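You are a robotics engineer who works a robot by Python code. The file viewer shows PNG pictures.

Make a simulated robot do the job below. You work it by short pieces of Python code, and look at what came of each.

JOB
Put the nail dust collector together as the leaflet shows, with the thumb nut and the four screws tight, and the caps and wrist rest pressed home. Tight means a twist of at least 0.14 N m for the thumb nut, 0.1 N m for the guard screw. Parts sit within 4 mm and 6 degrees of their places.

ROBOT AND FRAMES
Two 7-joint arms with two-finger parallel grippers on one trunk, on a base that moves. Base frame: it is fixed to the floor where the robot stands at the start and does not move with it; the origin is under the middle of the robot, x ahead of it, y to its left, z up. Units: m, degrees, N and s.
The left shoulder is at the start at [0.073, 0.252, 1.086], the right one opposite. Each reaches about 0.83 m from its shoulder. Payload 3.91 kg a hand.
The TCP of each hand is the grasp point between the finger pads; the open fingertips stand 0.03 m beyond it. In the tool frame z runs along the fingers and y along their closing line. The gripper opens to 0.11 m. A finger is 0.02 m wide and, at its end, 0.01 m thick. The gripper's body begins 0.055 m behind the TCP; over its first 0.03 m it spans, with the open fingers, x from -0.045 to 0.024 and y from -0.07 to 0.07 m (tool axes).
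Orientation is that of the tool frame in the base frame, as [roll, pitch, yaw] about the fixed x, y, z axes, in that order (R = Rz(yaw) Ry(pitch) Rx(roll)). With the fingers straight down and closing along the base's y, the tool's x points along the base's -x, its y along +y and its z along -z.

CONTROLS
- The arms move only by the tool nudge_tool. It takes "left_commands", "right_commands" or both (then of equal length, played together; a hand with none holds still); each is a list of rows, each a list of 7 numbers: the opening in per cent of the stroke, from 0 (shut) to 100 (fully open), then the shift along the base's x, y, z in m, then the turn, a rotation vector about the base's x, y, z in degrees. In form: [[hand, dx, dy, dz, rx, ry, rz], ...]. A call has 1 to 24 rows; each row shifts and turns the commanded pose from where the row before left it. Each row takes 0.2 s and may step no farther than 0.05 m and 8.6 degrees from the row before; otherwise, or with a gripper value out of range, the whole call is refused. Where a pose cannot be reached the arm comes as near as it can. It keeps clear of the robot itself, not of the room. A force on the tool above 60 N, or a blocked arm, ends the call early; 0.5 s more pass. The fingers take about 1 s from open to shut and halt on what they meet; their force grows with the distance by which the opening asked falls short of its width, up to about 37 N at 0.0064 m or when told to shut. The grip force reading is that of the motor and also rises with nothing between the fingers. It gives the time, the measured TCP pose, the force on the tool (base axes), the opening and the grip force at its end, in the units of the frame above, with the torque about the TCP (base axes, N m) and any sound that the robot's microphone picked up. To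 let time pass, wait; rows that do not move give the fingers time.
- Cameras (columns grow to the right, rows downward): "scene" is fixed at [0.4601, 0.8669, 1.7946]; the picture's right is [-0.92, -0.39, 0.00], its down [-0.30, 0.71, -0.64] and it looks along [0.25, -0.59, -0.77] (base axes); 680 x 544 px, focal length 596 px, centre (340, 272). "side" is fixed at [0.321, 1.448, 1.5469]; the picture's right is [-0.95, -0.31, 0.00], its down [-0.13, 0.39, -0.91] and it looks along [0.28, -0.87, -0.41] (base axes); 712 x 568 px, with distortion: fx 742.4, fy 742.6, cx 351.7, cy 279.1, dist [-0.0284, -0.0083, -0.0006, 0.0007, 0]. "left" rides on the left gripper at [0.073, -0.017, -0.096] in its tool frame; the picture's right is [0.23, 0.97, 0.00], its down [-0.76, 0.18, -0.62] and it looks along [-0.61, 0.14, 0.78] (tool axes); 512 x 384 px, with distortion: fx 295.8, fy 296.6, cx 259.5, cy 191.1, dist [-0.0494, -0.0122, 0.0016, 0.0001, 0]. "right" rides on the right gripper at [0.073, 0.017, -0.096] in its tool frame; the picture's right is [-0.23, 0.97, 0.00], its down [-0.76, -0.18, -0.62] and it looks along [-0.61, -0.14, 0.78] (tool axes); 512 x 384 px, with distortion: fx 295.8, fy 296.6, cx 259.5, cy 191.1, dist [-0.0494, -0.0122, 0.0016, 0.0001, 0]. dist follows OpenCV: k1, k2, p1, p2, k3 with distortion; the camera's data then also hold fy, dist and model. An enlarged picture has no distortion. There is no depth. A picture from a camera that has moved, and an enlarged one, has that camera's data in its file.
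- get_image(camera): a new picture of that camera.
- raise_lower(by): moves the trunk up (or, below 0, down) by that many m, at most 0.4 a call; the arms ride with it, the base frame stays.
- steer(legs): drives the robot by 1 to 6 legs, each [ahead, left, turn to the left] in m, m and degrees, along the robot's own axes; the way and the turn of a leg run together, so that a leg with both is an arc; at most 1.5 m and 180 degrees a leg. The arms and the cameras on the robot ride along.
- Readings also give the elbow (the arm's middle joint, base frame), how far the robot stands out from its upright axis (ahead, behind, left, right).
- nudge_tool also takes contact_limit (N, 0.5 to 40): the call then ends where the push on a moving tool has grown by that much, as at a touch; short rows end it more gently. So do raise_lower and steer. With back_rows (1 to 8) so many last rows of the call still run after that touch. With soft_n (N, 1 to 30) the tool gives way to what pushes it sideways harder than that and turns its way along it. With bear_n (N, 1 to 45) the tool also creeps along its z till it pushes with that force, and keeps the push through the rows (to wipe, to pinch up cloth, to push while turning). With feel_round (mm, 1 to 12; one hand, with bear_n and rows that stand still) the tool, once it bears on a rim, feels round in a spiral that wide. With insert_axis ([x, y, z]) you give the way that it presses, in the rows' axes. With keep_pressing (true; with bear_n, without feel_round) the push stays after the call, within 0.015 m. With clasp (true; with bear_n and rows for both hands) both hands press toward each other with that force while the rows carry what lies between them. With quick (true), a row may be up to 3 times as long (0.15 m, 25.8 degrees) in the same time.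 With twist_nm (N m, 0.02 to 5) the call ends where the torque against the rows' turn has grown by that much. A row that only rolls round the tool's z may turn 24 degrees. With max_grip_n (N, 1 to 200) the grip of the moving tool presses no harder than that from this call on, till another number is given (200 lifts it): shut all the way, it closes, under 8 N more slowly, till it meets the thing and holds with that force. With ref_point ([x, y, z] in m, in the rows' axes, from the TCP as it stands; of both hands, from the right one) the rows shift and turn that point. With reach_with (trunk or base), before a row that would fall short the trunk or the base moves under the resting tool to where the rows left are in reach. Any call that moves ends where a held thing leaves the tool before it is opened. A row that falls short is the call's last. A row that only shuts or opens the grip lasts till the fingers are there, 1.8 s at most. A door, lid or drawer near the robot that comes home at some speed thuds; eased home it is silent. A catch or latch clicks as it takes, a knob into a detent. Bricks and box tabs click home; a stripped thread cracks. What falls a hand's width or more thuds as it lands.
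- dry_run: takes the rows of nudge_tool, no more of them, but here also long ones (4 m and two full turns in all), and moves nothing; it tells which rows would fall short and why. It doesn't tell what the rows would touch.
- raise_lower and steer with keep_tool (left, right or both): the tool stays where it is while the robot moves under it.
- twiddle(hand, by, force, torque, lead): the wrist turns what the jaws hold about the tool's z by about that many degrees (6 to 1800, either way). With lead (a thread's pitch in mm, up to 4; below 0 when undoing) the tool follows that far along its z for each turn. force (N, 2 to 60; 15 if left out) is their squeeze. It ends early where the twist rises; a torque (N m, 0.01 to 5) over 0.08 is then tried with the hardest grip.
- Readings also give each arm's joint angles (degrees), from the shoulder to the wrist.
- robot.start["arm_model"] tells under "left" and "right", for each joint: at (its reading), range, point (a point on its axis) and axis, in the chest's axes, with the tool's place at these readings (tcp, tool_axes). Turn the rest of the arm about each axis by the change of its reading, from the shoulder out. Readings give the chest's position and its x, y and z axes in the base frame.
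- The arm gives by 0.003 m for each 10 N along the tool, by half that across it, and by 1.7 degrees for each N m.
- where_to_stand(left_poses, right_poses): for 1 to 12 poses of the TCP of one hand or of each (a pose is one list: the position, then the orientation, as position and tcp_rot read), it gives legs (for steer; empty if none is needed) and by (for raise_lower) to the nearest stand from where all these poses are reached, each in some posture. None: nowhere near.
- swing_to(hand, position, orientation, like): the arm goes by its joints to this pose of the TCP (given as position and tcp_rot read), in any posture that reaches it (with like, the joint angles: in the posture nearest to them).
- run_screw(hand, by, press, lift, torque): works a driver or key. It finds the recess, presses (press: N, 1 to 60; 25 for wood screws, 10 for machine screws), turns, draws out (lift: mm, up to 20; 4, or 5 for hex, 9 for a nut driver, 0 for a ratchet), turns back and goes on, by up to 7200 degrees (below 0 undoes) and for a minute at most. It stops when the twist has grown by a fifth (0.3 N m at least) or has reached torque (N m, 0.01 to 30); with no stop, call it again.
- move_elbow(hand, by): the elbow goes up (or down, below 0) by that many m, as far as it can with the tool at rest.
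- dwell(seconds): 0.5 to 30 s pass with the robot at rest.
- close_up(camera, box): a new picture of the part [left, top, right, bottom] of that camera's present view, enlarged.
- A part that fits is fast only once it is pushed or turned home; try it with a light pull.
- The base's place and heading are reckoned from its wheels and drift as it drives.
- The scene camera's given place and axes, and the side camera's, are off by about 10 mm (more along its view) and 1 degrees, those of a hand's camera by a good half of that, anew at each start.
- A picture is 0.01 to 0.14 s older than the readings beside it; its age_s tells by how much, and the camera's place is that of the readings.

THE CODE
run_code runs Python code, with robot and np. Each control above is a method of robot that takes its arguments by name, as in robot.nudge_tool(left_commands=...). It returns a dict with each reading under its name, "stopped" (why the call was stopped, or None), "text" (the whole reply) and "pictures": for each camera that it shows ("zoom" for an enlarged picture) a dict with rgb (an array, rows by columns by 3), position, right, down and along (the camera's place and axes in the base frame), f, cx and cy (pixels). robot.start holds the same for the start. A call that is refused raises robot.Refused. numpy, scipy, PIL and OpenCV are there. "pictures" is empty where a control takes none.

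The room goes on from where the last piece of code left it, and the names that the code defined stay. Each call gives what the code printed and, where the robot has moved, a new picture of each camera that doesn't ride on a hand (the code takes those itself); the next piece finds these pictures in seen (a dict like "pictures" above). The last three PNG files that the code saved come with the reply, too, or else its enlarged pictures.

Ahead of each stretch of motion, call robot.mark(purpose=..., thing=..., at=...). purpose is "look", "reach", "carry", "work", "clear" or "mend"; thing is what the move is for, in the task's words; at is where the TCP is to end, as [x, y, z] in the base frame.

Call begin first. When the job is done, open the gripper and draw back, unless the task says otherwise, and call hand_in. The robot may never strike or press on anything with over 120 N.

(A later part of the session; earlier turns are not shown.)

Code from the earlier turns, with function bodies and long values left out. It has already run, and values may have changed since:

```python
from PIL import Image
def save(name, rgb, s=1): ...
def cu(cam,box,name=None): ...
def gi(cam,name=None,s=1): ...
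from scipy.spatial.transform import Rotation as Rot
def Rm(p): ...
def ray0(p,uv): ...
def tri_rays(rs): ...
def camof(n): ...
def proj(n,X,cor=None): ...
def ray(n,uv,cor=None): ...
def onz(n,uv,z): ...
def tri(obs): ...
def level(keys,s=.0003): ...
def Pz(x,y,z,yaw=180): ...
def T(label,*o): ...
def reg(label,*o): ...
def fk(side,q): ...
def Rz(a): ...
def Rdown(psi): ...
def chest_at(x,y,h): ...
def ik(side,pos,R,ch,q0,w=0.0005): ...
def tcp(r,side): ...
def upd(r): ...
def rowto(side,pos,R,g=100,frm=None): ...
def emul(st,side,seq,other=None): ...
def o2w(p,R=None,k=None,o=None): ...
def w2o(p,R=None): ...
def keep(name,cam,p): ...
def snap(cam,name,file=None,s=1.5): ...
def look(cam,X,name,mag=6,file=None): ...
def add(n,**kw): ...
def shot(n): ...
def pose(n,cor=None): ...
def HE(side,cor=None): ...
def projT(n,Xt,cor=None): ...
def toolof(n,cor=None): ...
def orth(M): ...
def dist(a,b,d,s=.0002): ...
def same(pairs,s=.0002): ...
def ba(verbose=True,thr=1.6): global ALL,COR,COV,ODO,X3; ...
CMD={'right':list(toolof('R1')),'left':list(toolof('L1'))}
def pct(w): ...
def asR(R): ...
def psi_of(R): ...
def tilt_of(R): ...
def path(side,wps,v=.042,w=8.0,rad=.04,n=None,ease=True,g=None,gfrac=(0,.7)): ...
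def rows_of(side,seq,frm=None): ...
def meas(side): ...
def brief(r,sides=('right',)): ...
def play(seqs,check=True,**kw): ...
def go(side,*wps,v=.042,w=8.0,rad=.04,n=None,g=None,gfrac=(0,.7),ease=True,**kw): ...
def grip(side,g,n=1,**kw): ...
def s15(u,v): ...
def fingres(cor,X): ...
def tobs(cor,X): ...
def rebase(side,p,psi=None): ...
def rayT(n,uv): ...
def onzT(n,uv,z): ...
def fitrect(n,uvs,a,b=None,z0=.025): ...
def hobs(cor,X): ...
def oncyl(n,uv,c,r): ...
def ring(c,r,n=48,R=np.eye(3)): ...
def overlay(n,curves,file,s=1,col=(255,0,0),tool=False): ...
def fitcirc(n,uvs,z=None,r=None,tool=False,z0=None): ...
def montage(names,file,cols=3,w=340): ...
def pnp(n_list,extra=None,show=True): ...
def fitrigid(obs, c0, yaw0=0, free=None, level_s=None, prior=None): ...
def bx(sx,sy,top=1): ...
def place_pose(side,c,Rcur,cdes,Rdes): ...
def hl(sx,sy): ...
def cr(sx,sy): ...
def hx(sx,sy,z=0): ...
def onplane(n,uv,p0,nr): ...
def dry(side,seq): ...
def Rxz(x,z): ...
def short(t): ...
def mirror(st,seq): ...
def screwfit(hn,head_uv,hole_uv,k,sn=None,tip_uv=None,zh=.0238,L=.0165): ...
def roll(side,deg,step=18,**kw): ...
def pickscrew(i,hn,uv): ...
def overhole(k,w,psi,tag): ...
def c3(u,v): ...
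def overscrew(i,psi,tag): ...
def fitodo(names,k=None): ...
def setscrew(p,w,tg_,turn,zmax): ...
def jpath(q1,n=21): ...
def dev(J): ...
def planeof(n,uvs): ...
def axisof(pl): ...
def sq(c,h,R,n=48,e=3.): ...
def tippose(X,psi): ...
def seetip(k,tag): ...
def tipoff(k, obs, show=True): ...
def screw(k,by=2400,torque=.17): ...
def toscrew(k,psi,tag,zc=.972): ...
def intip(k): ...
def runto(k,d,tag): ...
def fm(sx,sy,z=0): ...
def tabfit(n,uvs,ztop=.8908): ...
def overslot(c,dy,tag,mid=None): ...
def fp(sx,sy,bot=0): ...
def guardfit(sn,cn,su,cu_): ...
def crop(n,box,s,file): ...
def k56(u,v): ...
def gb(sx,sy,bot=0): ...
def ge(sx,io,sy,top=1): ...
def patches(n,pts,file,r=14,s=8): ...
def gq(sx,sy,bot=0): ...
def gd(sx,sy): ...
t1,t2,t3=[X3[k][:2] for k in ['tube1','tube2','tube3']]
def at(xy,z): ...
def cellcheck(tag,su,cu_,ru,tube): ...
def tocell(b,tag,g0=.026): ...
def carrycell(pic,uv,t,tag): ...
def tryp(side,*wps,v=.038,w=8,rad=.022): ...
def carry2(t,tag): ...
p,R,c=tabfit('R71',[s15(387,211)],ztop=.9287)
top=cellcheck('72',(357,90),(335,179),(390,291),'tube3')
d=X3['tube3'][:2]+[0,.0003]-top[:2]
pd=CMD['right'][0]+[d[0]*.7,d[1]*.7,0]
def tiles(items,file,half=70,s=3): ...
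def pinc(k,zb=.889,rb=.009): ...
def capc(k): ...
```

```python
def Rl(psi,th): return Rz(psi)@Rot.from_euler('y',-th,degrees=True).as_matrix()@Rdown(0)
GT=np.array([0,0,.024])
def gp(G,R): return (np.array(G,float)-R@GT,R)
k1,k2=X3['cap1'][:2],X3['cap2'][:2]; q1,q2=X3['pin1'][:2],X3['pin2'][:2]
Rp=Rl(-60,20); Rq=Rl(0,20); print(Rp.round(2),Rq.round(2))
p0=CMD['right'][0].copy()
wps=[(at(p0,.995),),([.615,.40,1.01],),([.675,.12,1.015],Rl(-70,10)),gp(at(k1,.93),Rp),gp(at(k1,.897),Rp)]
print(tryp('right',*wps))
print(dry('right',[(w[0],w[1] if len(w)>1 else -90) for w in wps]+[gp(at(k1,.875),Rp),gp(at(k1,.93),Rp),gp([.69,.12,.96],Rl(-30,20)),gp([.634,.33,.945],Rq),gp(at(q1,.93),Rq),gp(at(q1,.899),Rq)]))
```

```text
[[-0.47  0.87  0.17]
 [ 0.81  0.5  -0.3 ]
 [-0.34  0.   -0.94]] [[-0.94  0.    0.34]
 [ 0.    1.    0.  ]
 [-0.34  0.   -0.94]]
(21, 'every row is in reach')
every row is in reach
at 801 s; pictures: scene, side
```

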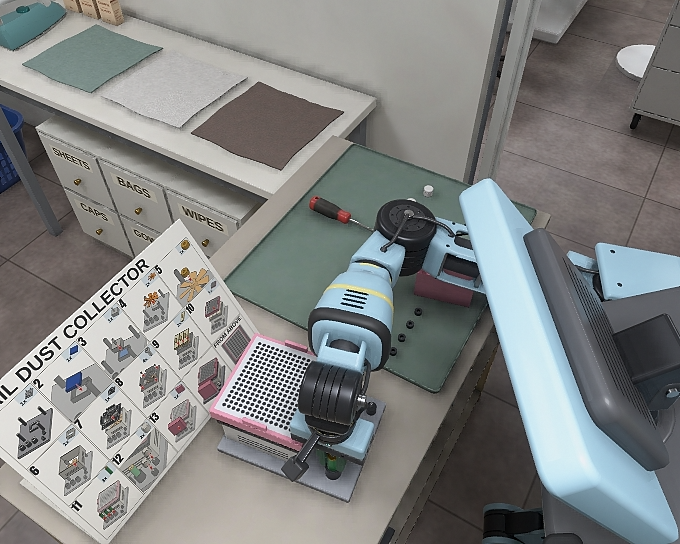

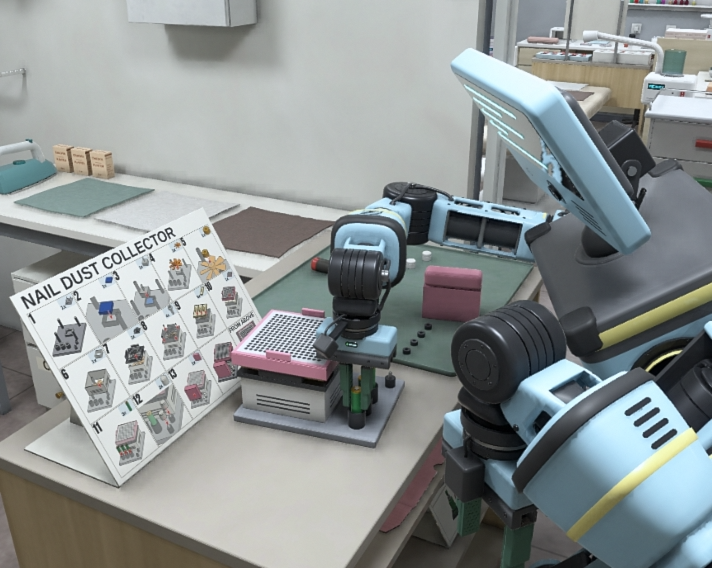

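```python
robot.mark(purpose='clear',thing='cell',at=w2o(at(p0,.99)).tolist())
grip('right',pct(.026))
robot.mark(purpose='reach',thing='cap',at=w2o(gp(at(k1,.875),Rp)[0]).tolist())
go('right',*wps,rad=.025,g=pct(.036),gfrac=(.35,.75))
snap('right','R74','a.png'); look('side',at(k1,.89),'S74',mag=6,file='b.png'); look('scene',at(t2,.91),'C74',mag=5,file='c.png')
```

```text
right t 801.7 p [0.6125 0.5252 0.9394] d [ 2.7 -1.4 -0.3] psi -89.9 tilt [-0.2 -0.3] w 0.026 gf 0.2 F [-0.5, 0.3, 0.0] T [0.0, 0.01, -0.02] q [127, 16, -89, 98, -83, 92, 6]
  >> left_mean force: [-0.25, 0.01, 0.06] | right_mean force: [-0.54, 0.32, 0.4] | right joints allow a turn about the tool's z of: [170.0, -170.0]
right t 806.0 p [ 0.6826 -0.1188  0.9203] d [ 2.  -0.3  0.7] psi -59.7 tilt [  9.7 -16.7] w 0.0352 gf 0.1 F [0.3, 1.3, 0.2] T [0.01, 0.0, 0.01] q [122, 98, -87, 101, -109, 89, -104]
  >> right joints allow a turn about the tool's z of: [270.0, -60.0]
at 806 s; pictures: scene, side, a.png, b.png, c.png
```

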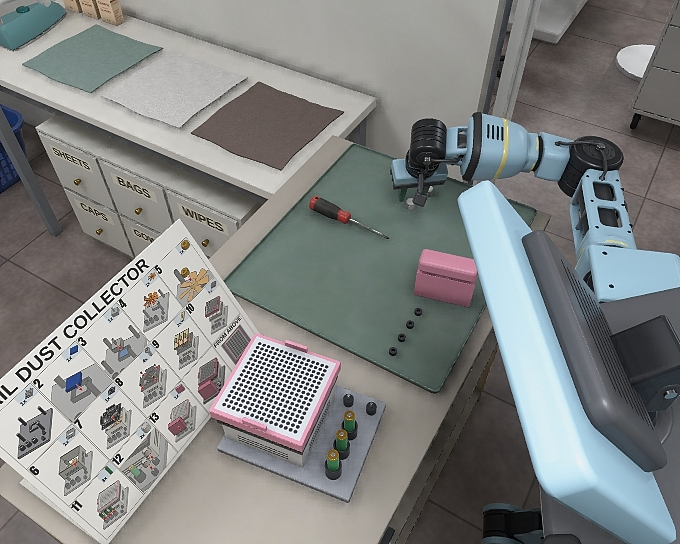

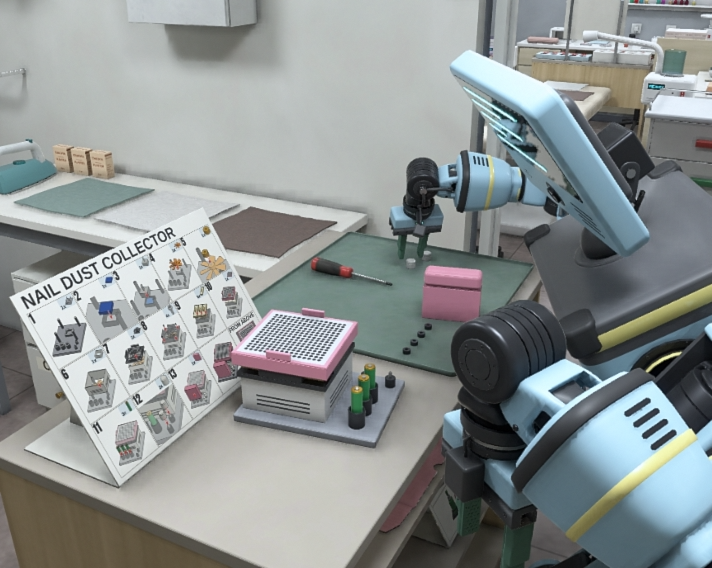

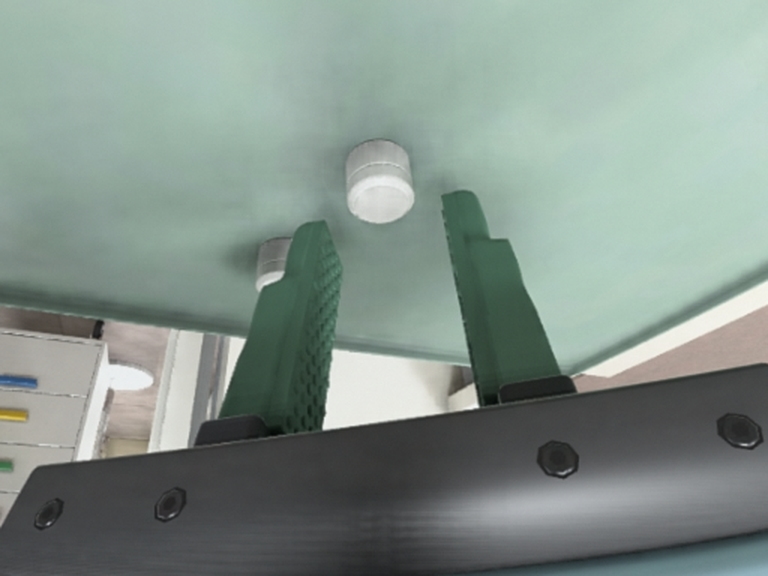

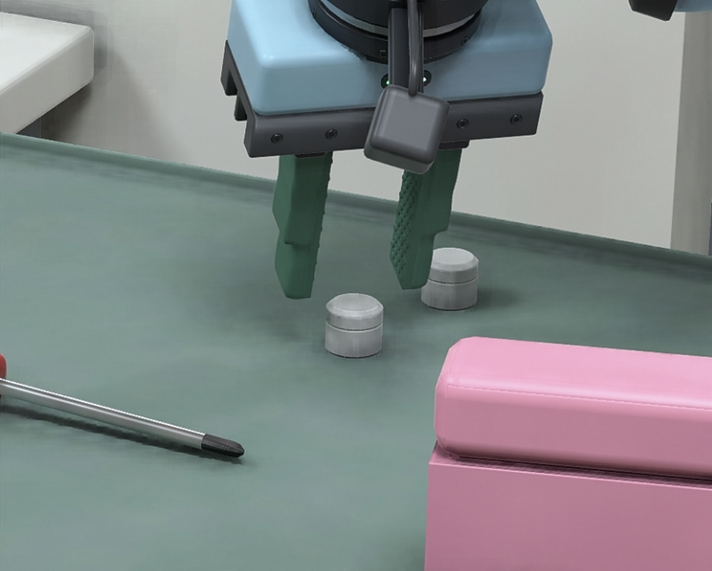

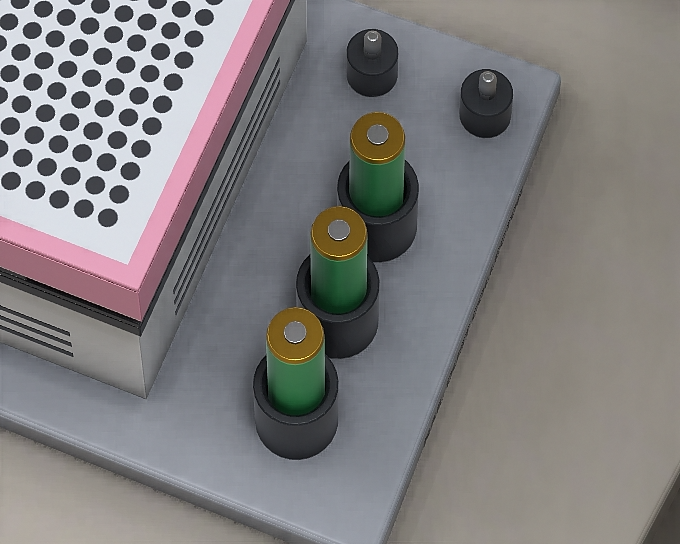

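```python
p,R=toolof('R74'); c=onz('R74',s15(381,203),.882); print(p,p+R@GT,c,X3['cap1'])
def capm(c,zb): return [ring(at(c,zb),.0105,28),ring(at(c,zb+.011),.0105,28),ring(at(c,zb+.0175),.0085,16)]
tips=lambda p,R,w:[np.array([p+R@np.array([x,s*(w/2+d),.03]) for x in (-.007,0,.007) for s in (-1,1) for d in (0,.007)])]
tiles([('R74',at(c,.873),capm(c,.8645)),('S74',at(c,.885),capm(X3['cap1'],.8645)+tips(p,R,.0352))],'a.png',half=85,s=3)
```

```text
[ 0.6819 -0.1199  0.9195] [ 0.6859 -0.127   0.8969] [ 0.6839 -0.1257  0.882 ] [ 0.6847 -0.1257  0.8809]
at 806 s; pictures: a.png
```

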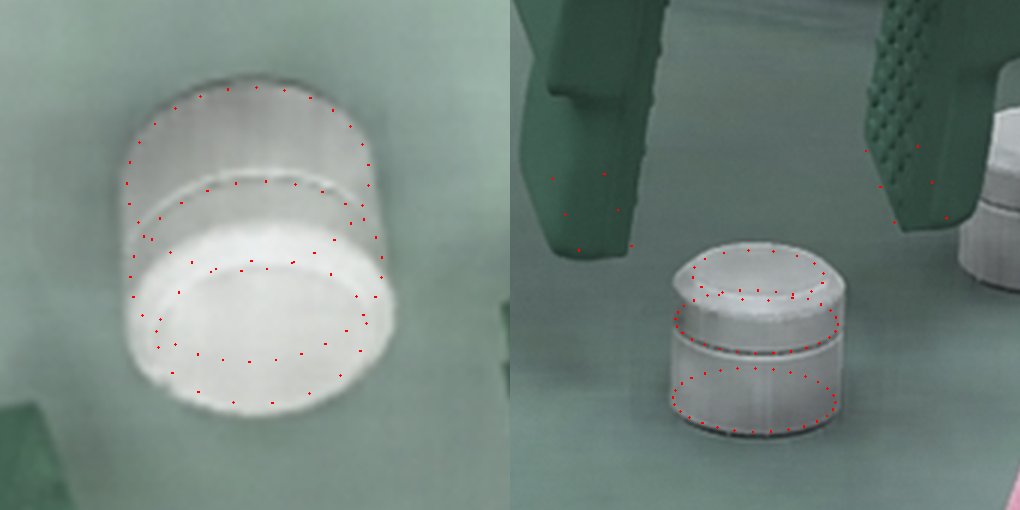

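```python
rebase('right',p)
Rc=CMD['right'][1]
r=go('right',gp(at(c,.889),Rc),gp(at(c,.876),Rc),v=.007,g=pct(.031),contact_limit=3)
r=grip('right',0,max_grip_n=200)
snap('right','R75','a.png'); look('side',at(k1,.89),'S75',mag=6,file='b.png')
```

```text
right t 807.7 p [ 0.6795 -0.1167  0.8987] d [-0.3  1.9  0.1] psi -60.0 tilt [  9.6 -16.8] w 0.0309 gf 0.0 F [-0.1, 0.6, 0.9] T [-0.01, 0.0, 0.0] q [120, 98, -89, 101, -109, 85, -102]
  >> right joints allow a turn about the tool's z of: [270.0, -70.0]
right t 808.3 p [ 0.6795 -0.1166  0.8987] d [-0.3  2.   0.1] psi -60.0 tilt [  9.6 -16.8] w 0.0204 gf 37.3 F [0.0, -0.8, 0.3] T [0.01, -0.01, 0.03] q [120, 98, -89, 101, -109, 85, -102]
  >> left_mean force: [-0.38, -0.16, 0.19] | right_mean force: [-0.4, -0.07, -0.46] | right joints allow a turn about the tool's z of: [270.0, -70.0]
at 808 s; pictures: scene, side, a.png, b.png
```

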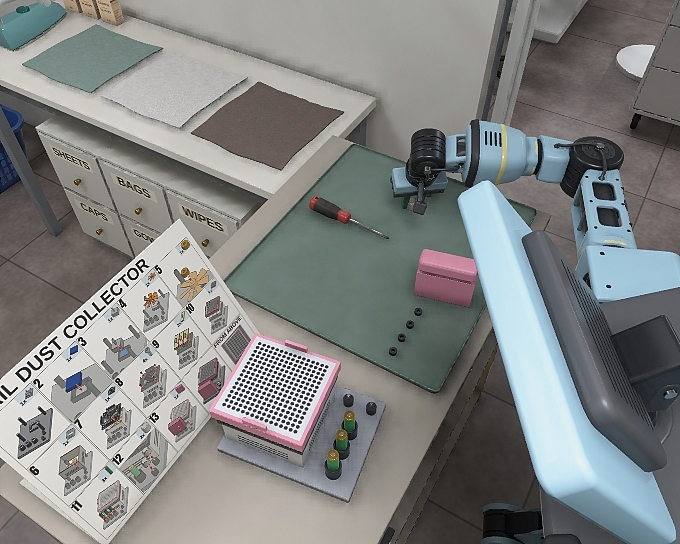

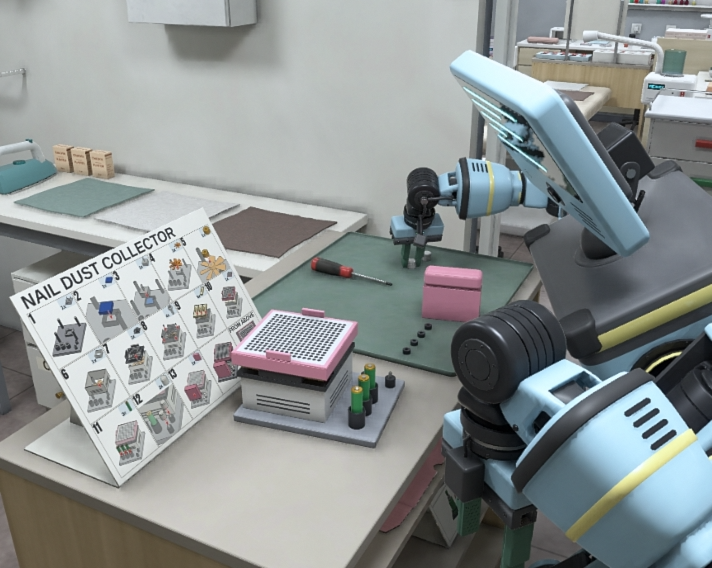

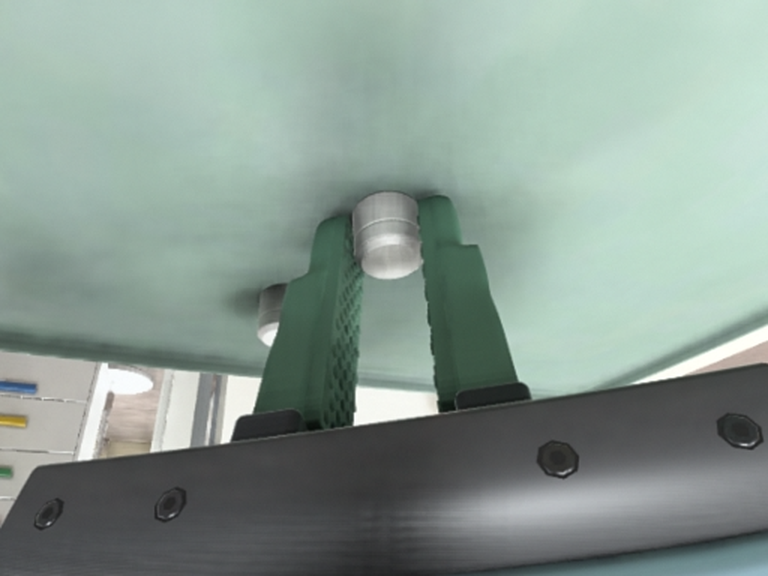

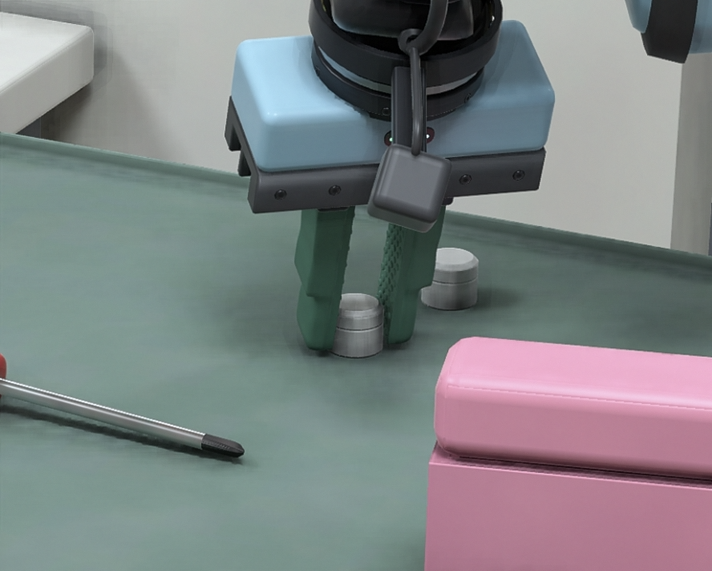

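```python
robot.mark(purpose='carry',thing='cap',at=w2o(gp(at(q1,.901),Rq)[0]).tolist())
r=go('right',gp(at(c,.92),Rc),gp([.70,.12,.955],Rl(-30,20)),gp([.634,.335,.94],Rq),gp(at(q1,.935),Rq),gp(at(q1,.916),Rq),rad=.025,v=.036)
snap('right','R76');look('right',at(q1,.90),'R76_a',mag=2.5,file='a.png');look('side',at(q1,.915),'S76',mag=6,file='b.png');look('scene',at(q1,.915),'C76',mag=6,file='c.png')
```

```text
right t 812.4 p [0.6267 0.4017 0.9373] d [ 1.2  0.3 -1.3] psi -0.0 tilt [19.5  0.1] w 0.0204 gf 36.5 F [0.2, -0.4, 0.0] T [-0.01, -0.01, 0.02] q [122, 38, -85, 126, -106, 98, -80]
  >> right joints allow a turn about the tool's z of: [250.0, -90.0]
at 812 s; pictures: scene, side, a.png, b.png, c.png
```

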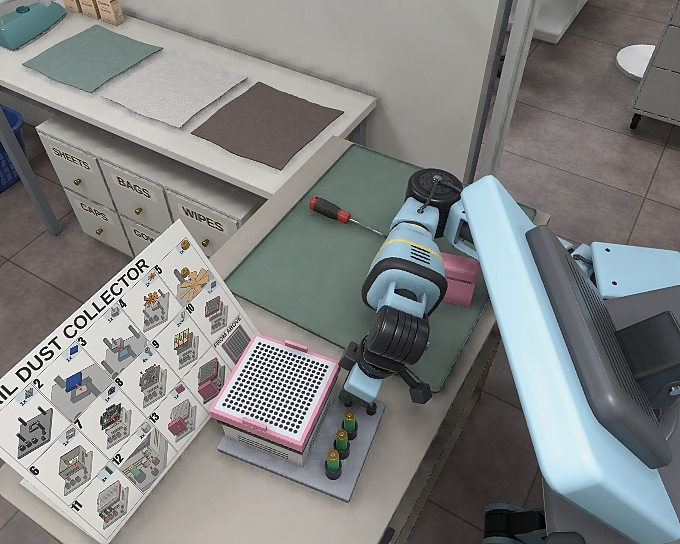

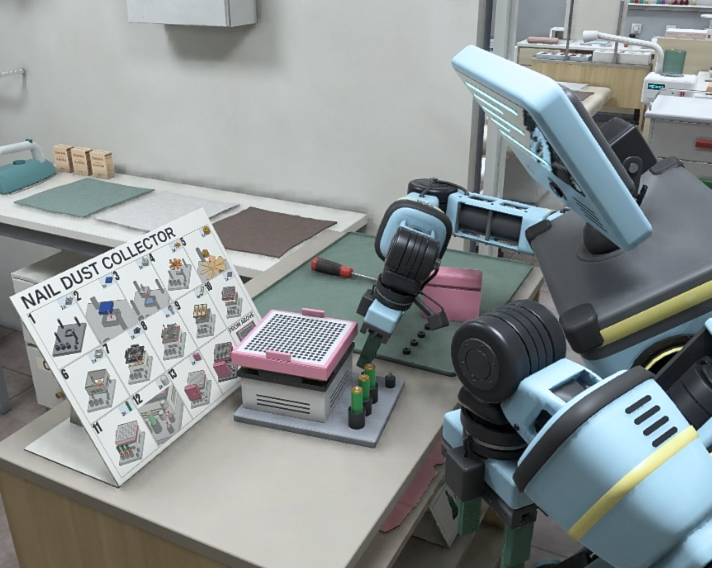

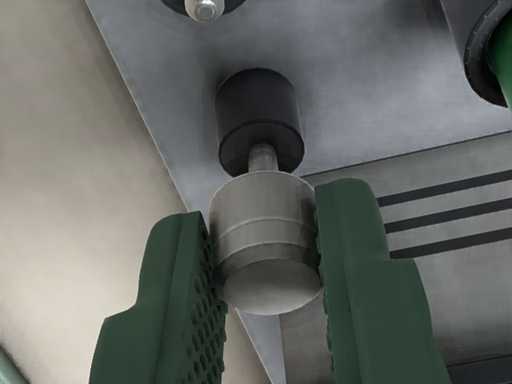

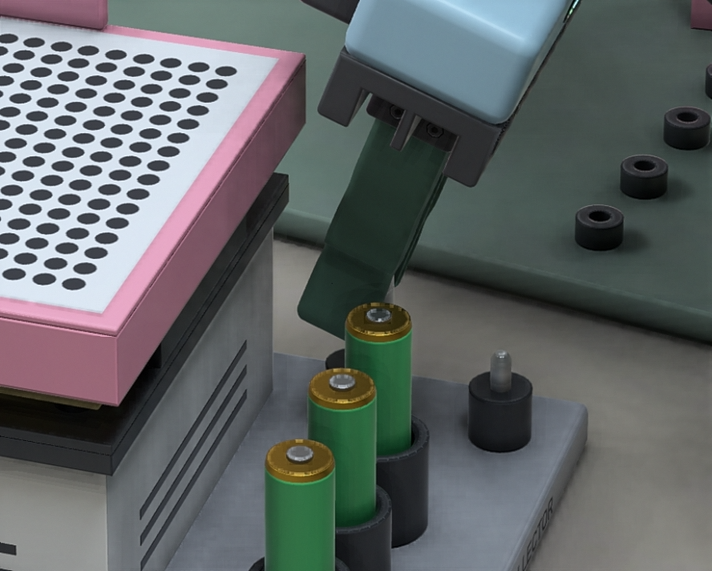

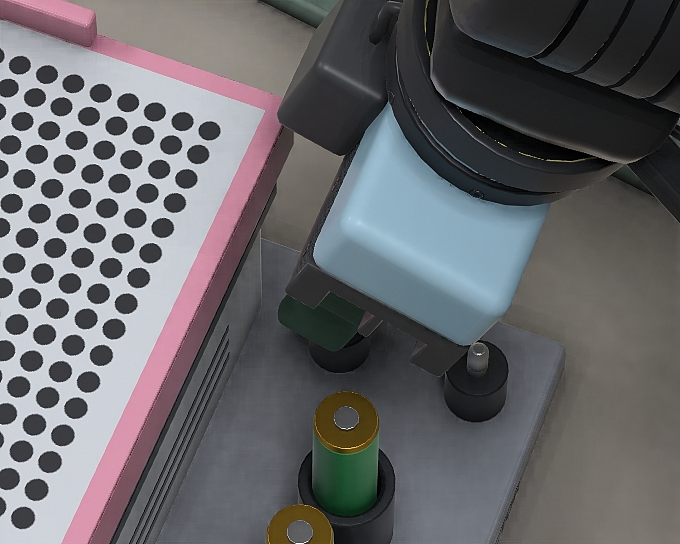

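```python
p,R=toolof('R76'); G=p+R@GT; print(G)
snap('right','R76','a.png')
def capm(c,zb,r=.011): return [ring(at(c,zb),r,28),ring(at(c,zb+.011),r,28),ring(at(c,zb+.018),.0087,16)]
tiles([('S76',at(G,G[2]),capm(G,G[2]-.0115)),('C76',at(G,G[2]-.01),capm(G,G[2]-.0115)+pinc('pin1',.8893))],'b.png',half=65,s=4)
overlay('R76_a',capm(G,G[2]-.0115)+pinc('pin1',.8893)+pinc('pin2',.8893)+[ring(X3['tube1'],.0135)],'c.png',s=2)
```

```text
[0.6345 0.4024 0.9148]
at 812 s; pictures: a.png, b.png, c.png
```

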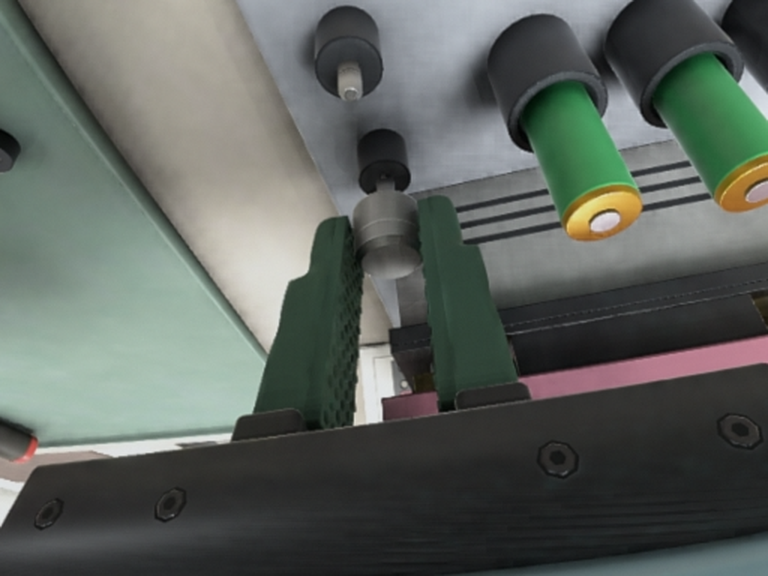

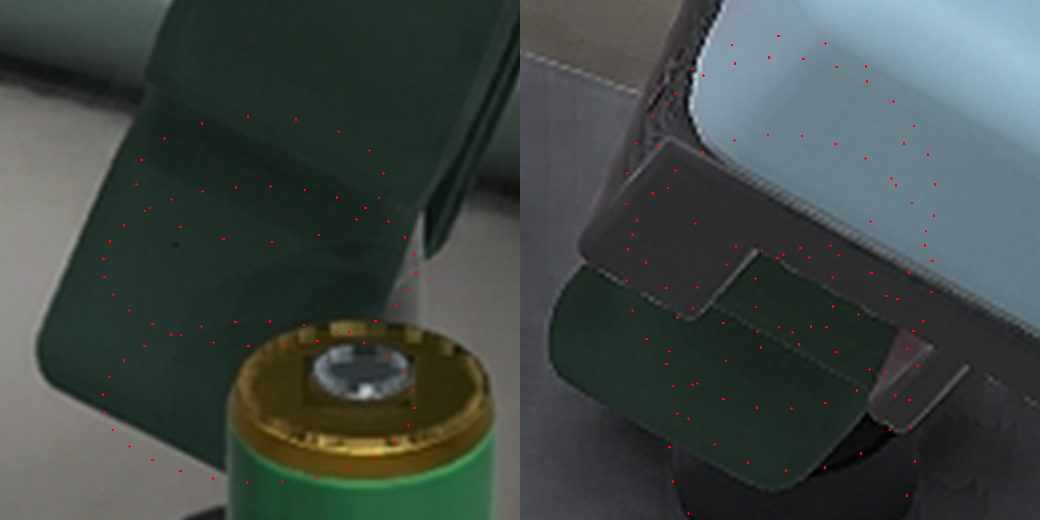

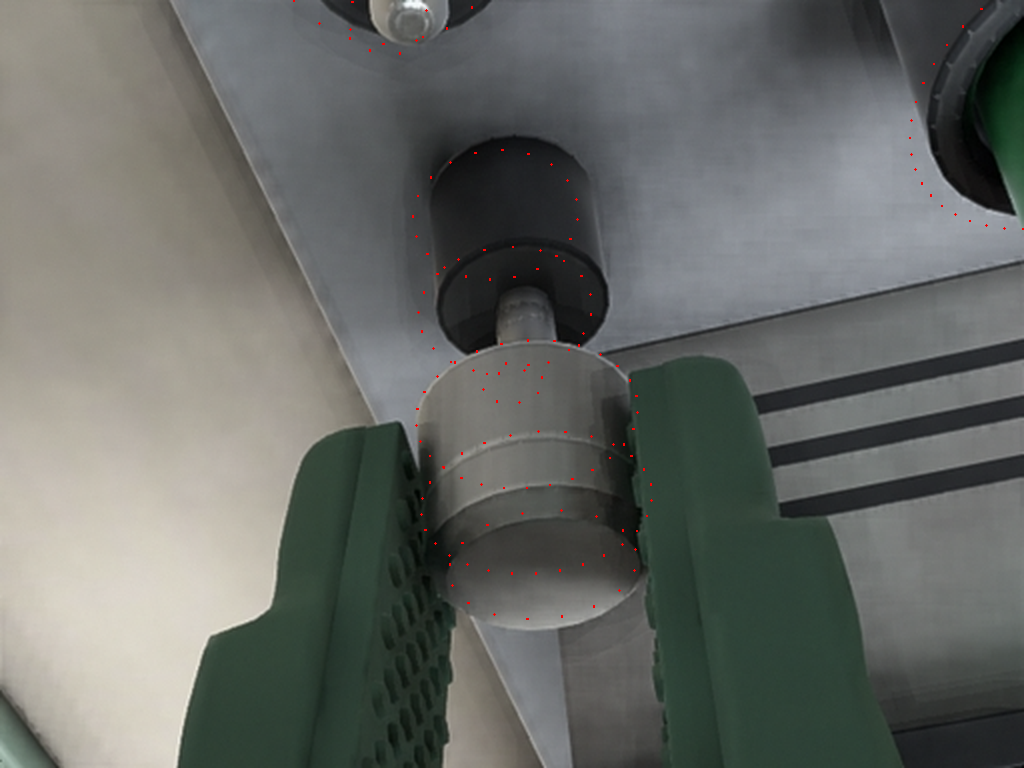

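```python
def t3d(*o):
    x=tri(list(o)); return x[0] if isinstance(x,tuple) else x
X3['ct1']=t3d(('C74',377.5,134),('S76',379,315),('C76',346,417)); X3['ct2']=t3d(('C74',338.5,230),('S76',342,381)); X3['ct3']=t3d(('C74',295,332),('S76',299,454))
X3['boss1']=np.array(at(X3['pin1'],.8893)); X3['boss2']=np.array(at(X3['pin2'],.8893))
print(X3['ct1'],X3['ct2'],X3['ct3'], t3d(('C74',488,76),('S76',501,353),('C76',478,348)),X3['pin2'])
ub=proj('R76_a',X3['boss1'])+[9,-3]
add('R76',ct1=s15(605,221),ct2=s15(760,191),pin2=s15(350.5,94)); add('R76_a',pin2=(205.3,9.3),boss1=tuple(ub))
p,R=pnp(['R76','R76_a']); G=p+R@GT; print('G',G,'pin',X3['pin1'])
tiles([('S76',at(G,G[2]),capm(G,G[2]-.0115)),('C76',at(G,G[2]-.01),capm(G,G[2]-.0115)+pinc('pin1',.8893))],'b.png',half=65,s=4)
overlay('R76_a',capm(G,G[2]-.0115)+pinc('pin1',.8893)+pinc('pin2',.8893)+[ring(X3['tube1'],.0135)],'c.png',s=2)
```

```text
[0.6116 0.4537 0.9389] [0.6109 0.4893 0.9393] [0.6112 0.5251 0.9388] [0.5913 0.4014 0.9006] [0.5916 0.4015 0.9005]
res [ 0.3  0.6 -0.3  0.9 -0.9 -0.1  2.3  0.1 -1.1 -1.1 -0.3  0.  -0.2 -0.6 -2.1  1.7] 
tool [0.6259 0.4008 0.9386] psi -0.02 [19.58  0.13] vs cmd [ 0.4 -0.6  0. ]
G [0.6341 0.4008 0.916 ] pin [0.6337 0.4014 0.9005]
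at 812 s; pictures: b.png, c.png
```

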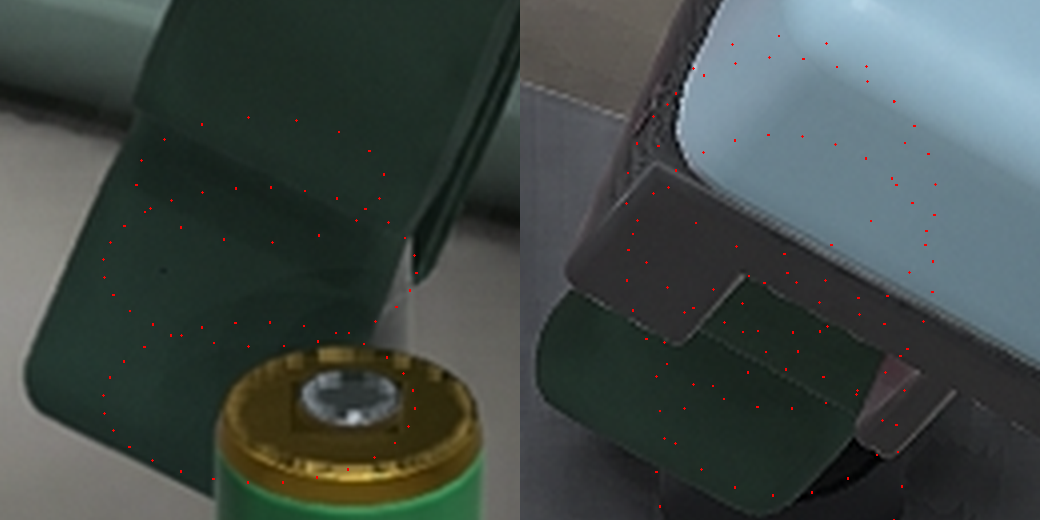

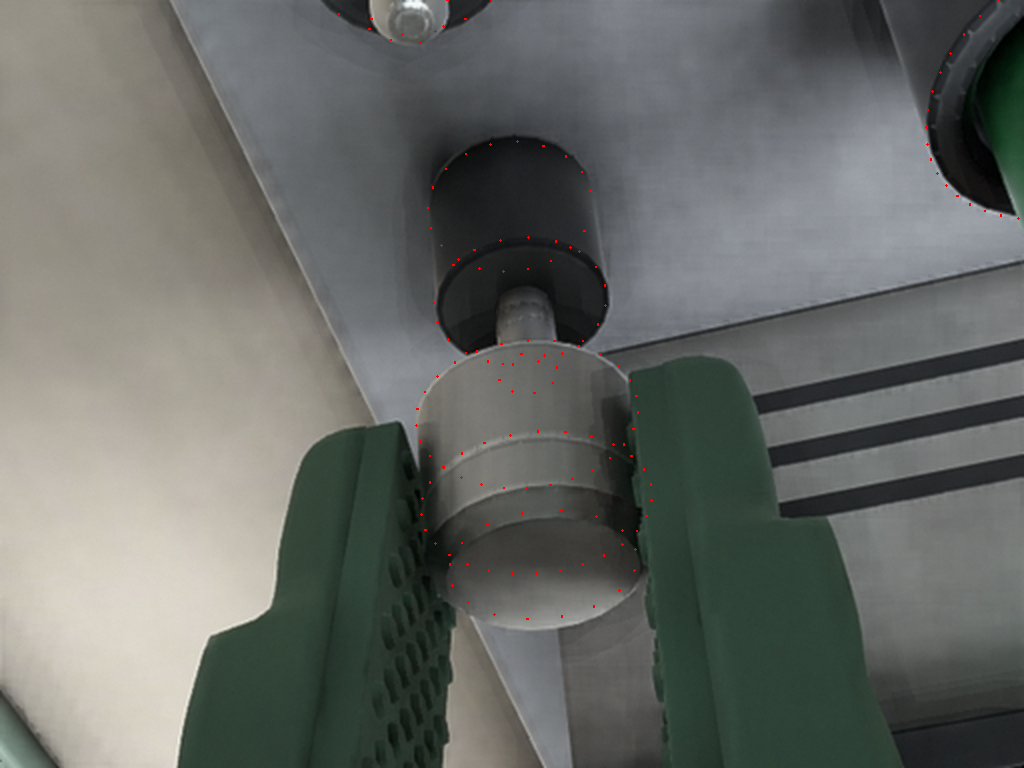

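```python
rebase('right',p)
pd=p+[-.0005,.0007,0]
r=go('right',(pd+[0,0,-.002],),(pd+[0,0,-.017],),v=.0025,contact_limit=5)
print((CMD['right'][0]-pd)*1e3); print(r['text'][-600:])
look('right',at(q1,.895),'R77_a',mag=2.5,file='a.png');look('side',at(q1,.915),'S77',mag=6,file='b.png')
```

```text
right t 814.7 p [0.6244 0.4026 0.9259] d [0. 0. 0.] psi -0.0 tilt [19.5  0.1] w 0.0204 gf 36.7 F [-0.1, 0.0, 0.5] T [-0.02, 0.06, -0.04] q [121, 38, -86, 126, -107, 97, -79]
  >> right joints allow a turn about the tool's z of: [260.0, -90.0] | stopped in row 9 (right hand): the force on the tool changed by as much as was asked; the commanded pose now lies on the row's line, as far along as the tool got
[ -0.9546   1.1385 -12.6745]
oint angles: [120.7, 37.6, -86.0, 126.5, -107.3, 97.2, -79.2]
right_elbow: [0.5933, 0.0863, 1.0874]
right joints allow a turn about the tool's z of: [260.0, -90.0]
trunk travel left (down, up): [-0.349, 0.166]
robot x, y, heading: [0.1444, 0.4206, 13.3]
stands out: [0.479, 0.307, 0.651, 0.495]
chest position: [0.1985, 0.437, 1.0948]
chest axes: [[0.8361, 0.1958, -0.5125], [-0.228, 0.9737, 0.0], [0.499, 0.1168, 0.8587]]
stops so far: 1
stopped in row 9 (right hand): the force on the tool changed by as much as was asked; the commanded pose now lies on the row's line, as far along as the tool got
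at 815 s; pictures: scene, side, a.png, b.png
```

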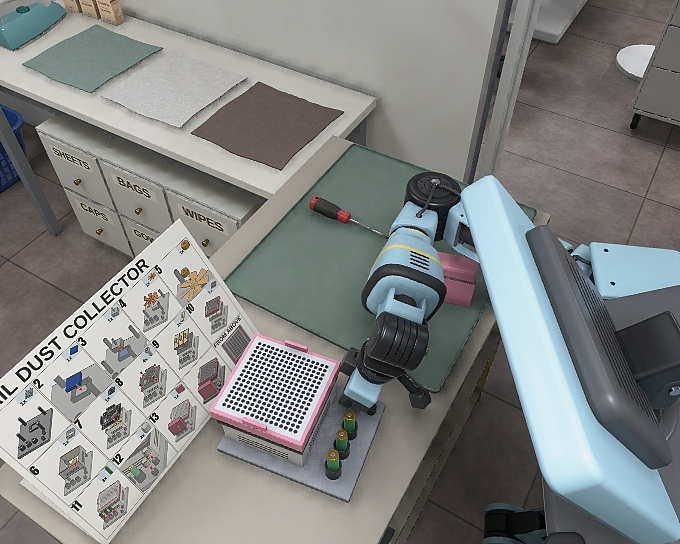

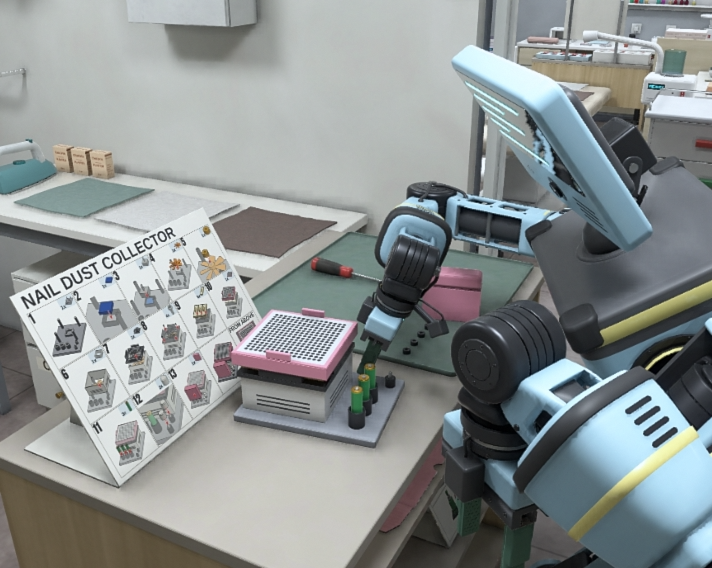

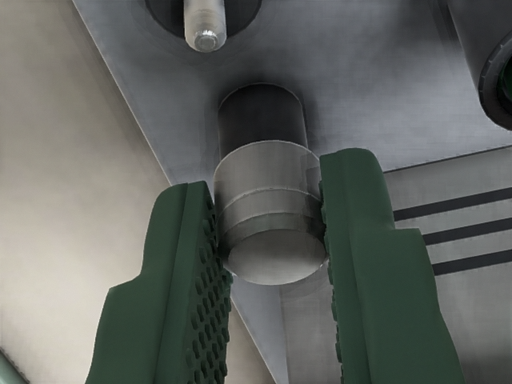

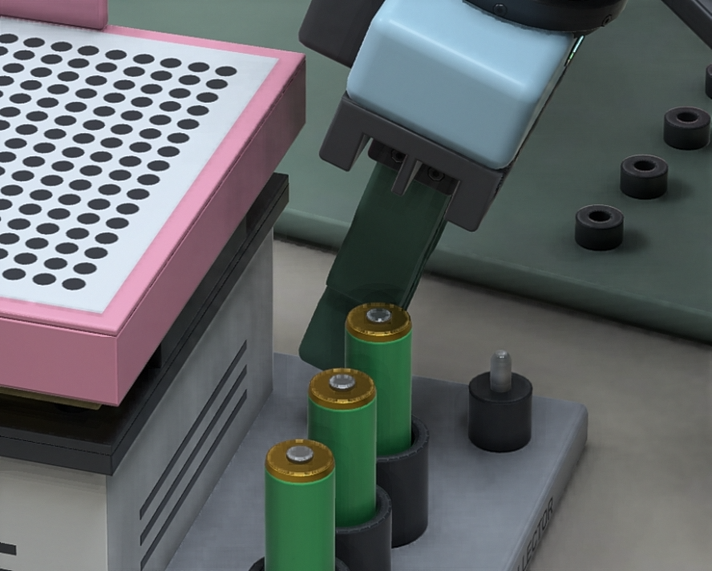

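```python
robot.mark(purpose='work',thing='cap',at=w2o(pd+[0,0,-.0155]).tolist())
p1=CMD['right'][0].copy(); z_touch=p1[2]
r=go('right',(p1+[.001,0,-.010],),v=.0015,contact_limit=22)
print((CMD['right'][0]-p1)*1e3, (meas('right')[0]-p1)*1e3); print([l for l in r['text'].split('\n') if 'sound' in l.lower() or 'click' in l.lower() or 'heard' in l.lower()])
snap('right','R78');look('right',at(q1,.895),'R78_a',mag=2.5,file='a.png');look('side',at(q1,.915),'S78',mag=6,file='b.png')
```

```text
right t 816.7 p [0.6235 0.4025 0.9238] d [-1.9 -0.1  7.9] psi -0.1 tilt [20.   0.1] w 0.0204 gf 36.7 F [-2.0, -3.6, 20.3] T [-0.14, 0.01, 0.0] q [120, 38, -86, 127, -108, 97, -79]
  >> right joints allow a turn about the tool's z of: [260.0, -90.0] | heard: snap
[  1.   0. -10.] [-0.8991 -0.1076 -2.1   ]
['heard: snap']
at 817 s; pictures: scene, side, a.png, b.png
```

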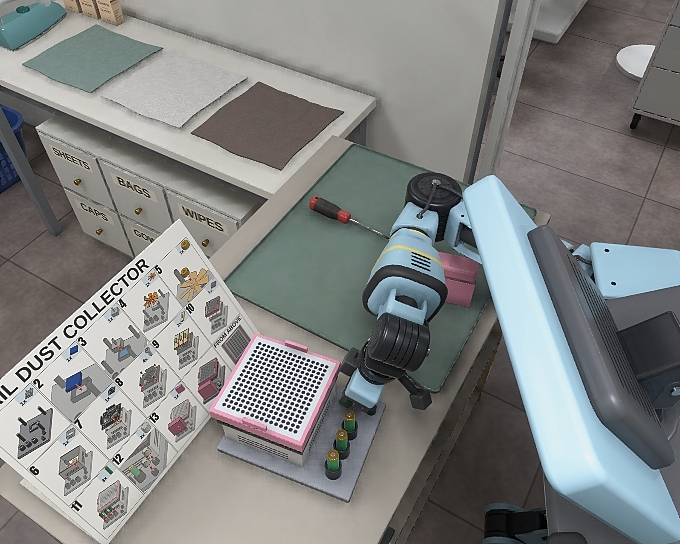

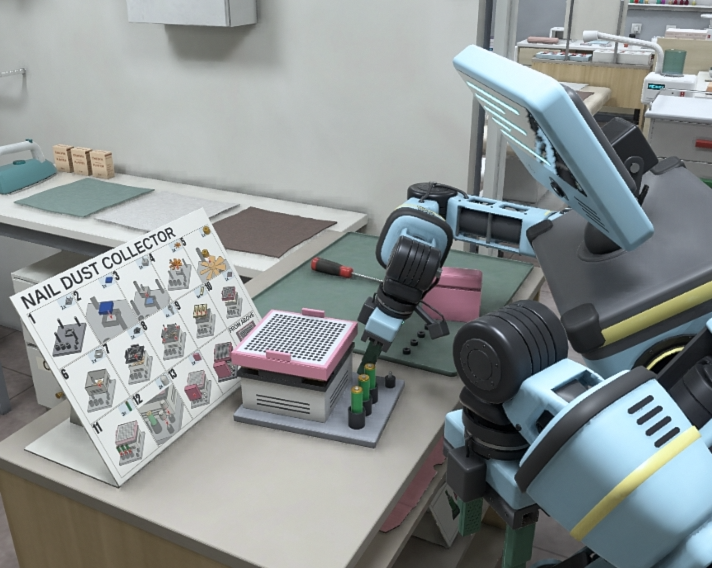

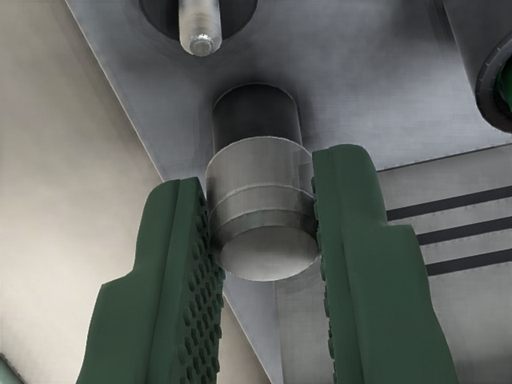

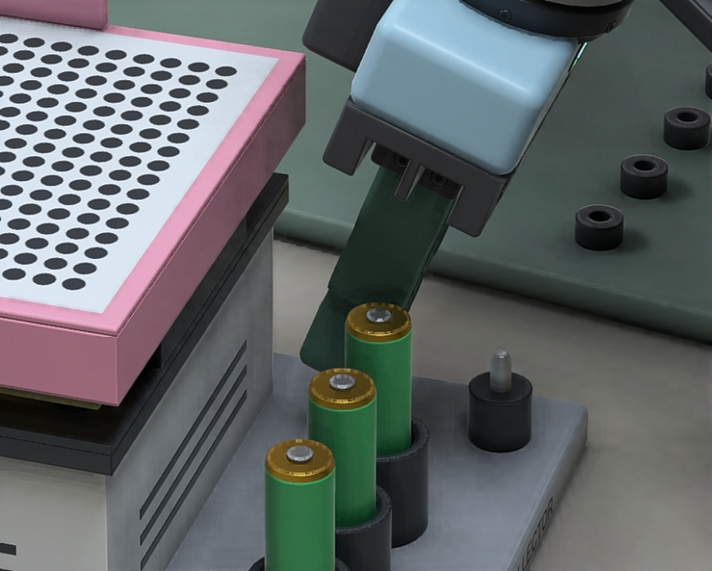

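```python
pc,Rc=CMD['right'][0].copy(),CMD['right'][1].copy()
seq=path('right',[(pc+[-.001,0,.0086],)],.003,8,.04,None,True,None,(0,.7)); seq+= [seq[-1]]*3
r=play({'right':seq})
look('right',at(q1,.895),'R79_a',mag=2.5,file='a.png')
```

```text
right t 818.4 p [0.6237 0.4025 0.9239] d [-0.7 -0.1 -0.6] psi -0.1 tilt [19.7  0.1] w 0.0204 gf 37.3 F [0.0, -0.3, 2.6] T [0.02, -0.09, -0.02] q [120, 38, -86, 127, -108, 97, -79]
  >> left_mean force: [0.28, -0.02, -0.5] | right_mean force: [-0.14, -0.26, 2.7] | right joints allow a turn about the tool's z of: [260.0, -90.0]
at 818 s; pictures: scene, side, a.png
```

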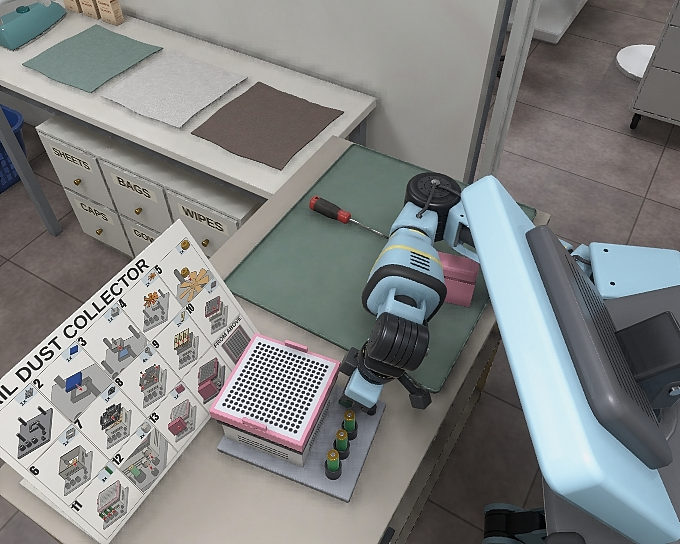

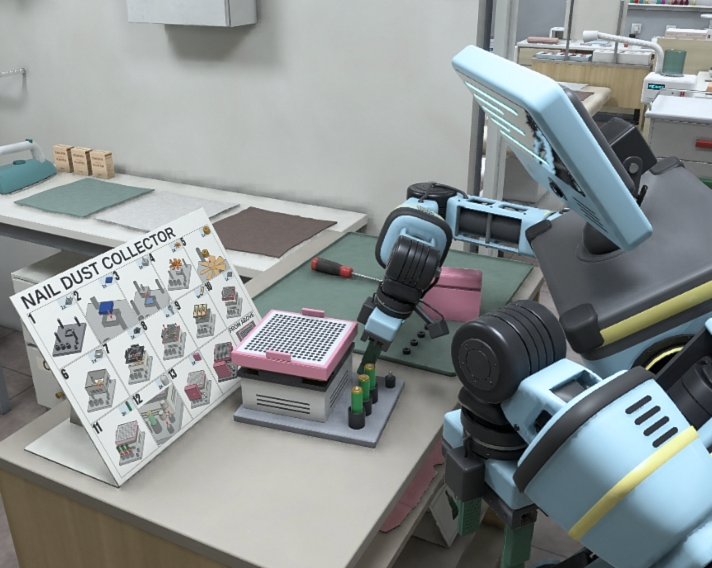

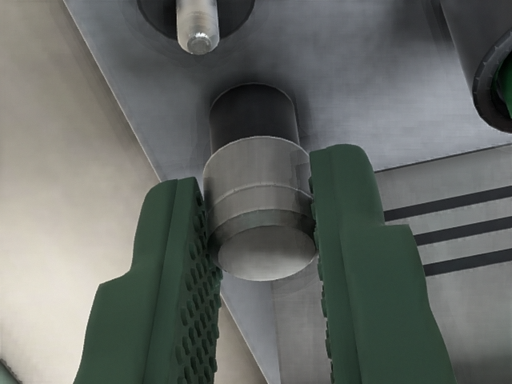

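```python
pc=CMD['right'][0].copy()
seq=[(pc+[0,0,.0012],Rc,0),(pc+[0,0,.0024],Rc,0)]; seq+= [seq[-1]]*3
r=play({'right':seq})
look('right',at(q1,.895),'R80_a',mag=2.5,file='a.png')
```

```text
right t 819.5 p [0.6238 0.4025 0.9239] d [-0.6 -0.1 -3. ] psi 0.1 tilt [19.5  0. ] w 0.0204 gf 36.8 F [-1.4, 0.5, -5.7] T [0.08, -0.07, 0.01] q [120, 38, -86, 127, -108, 97, -79]
  >> left_mean force: [-0.21, -0.11, 0.06] | right_mean force: [-0.88, 0.61, -4.68] | right joints allow a turn about the tool's z of: [260.0, -90.0]
at 820 s; pictures: scene, side, a.png
```

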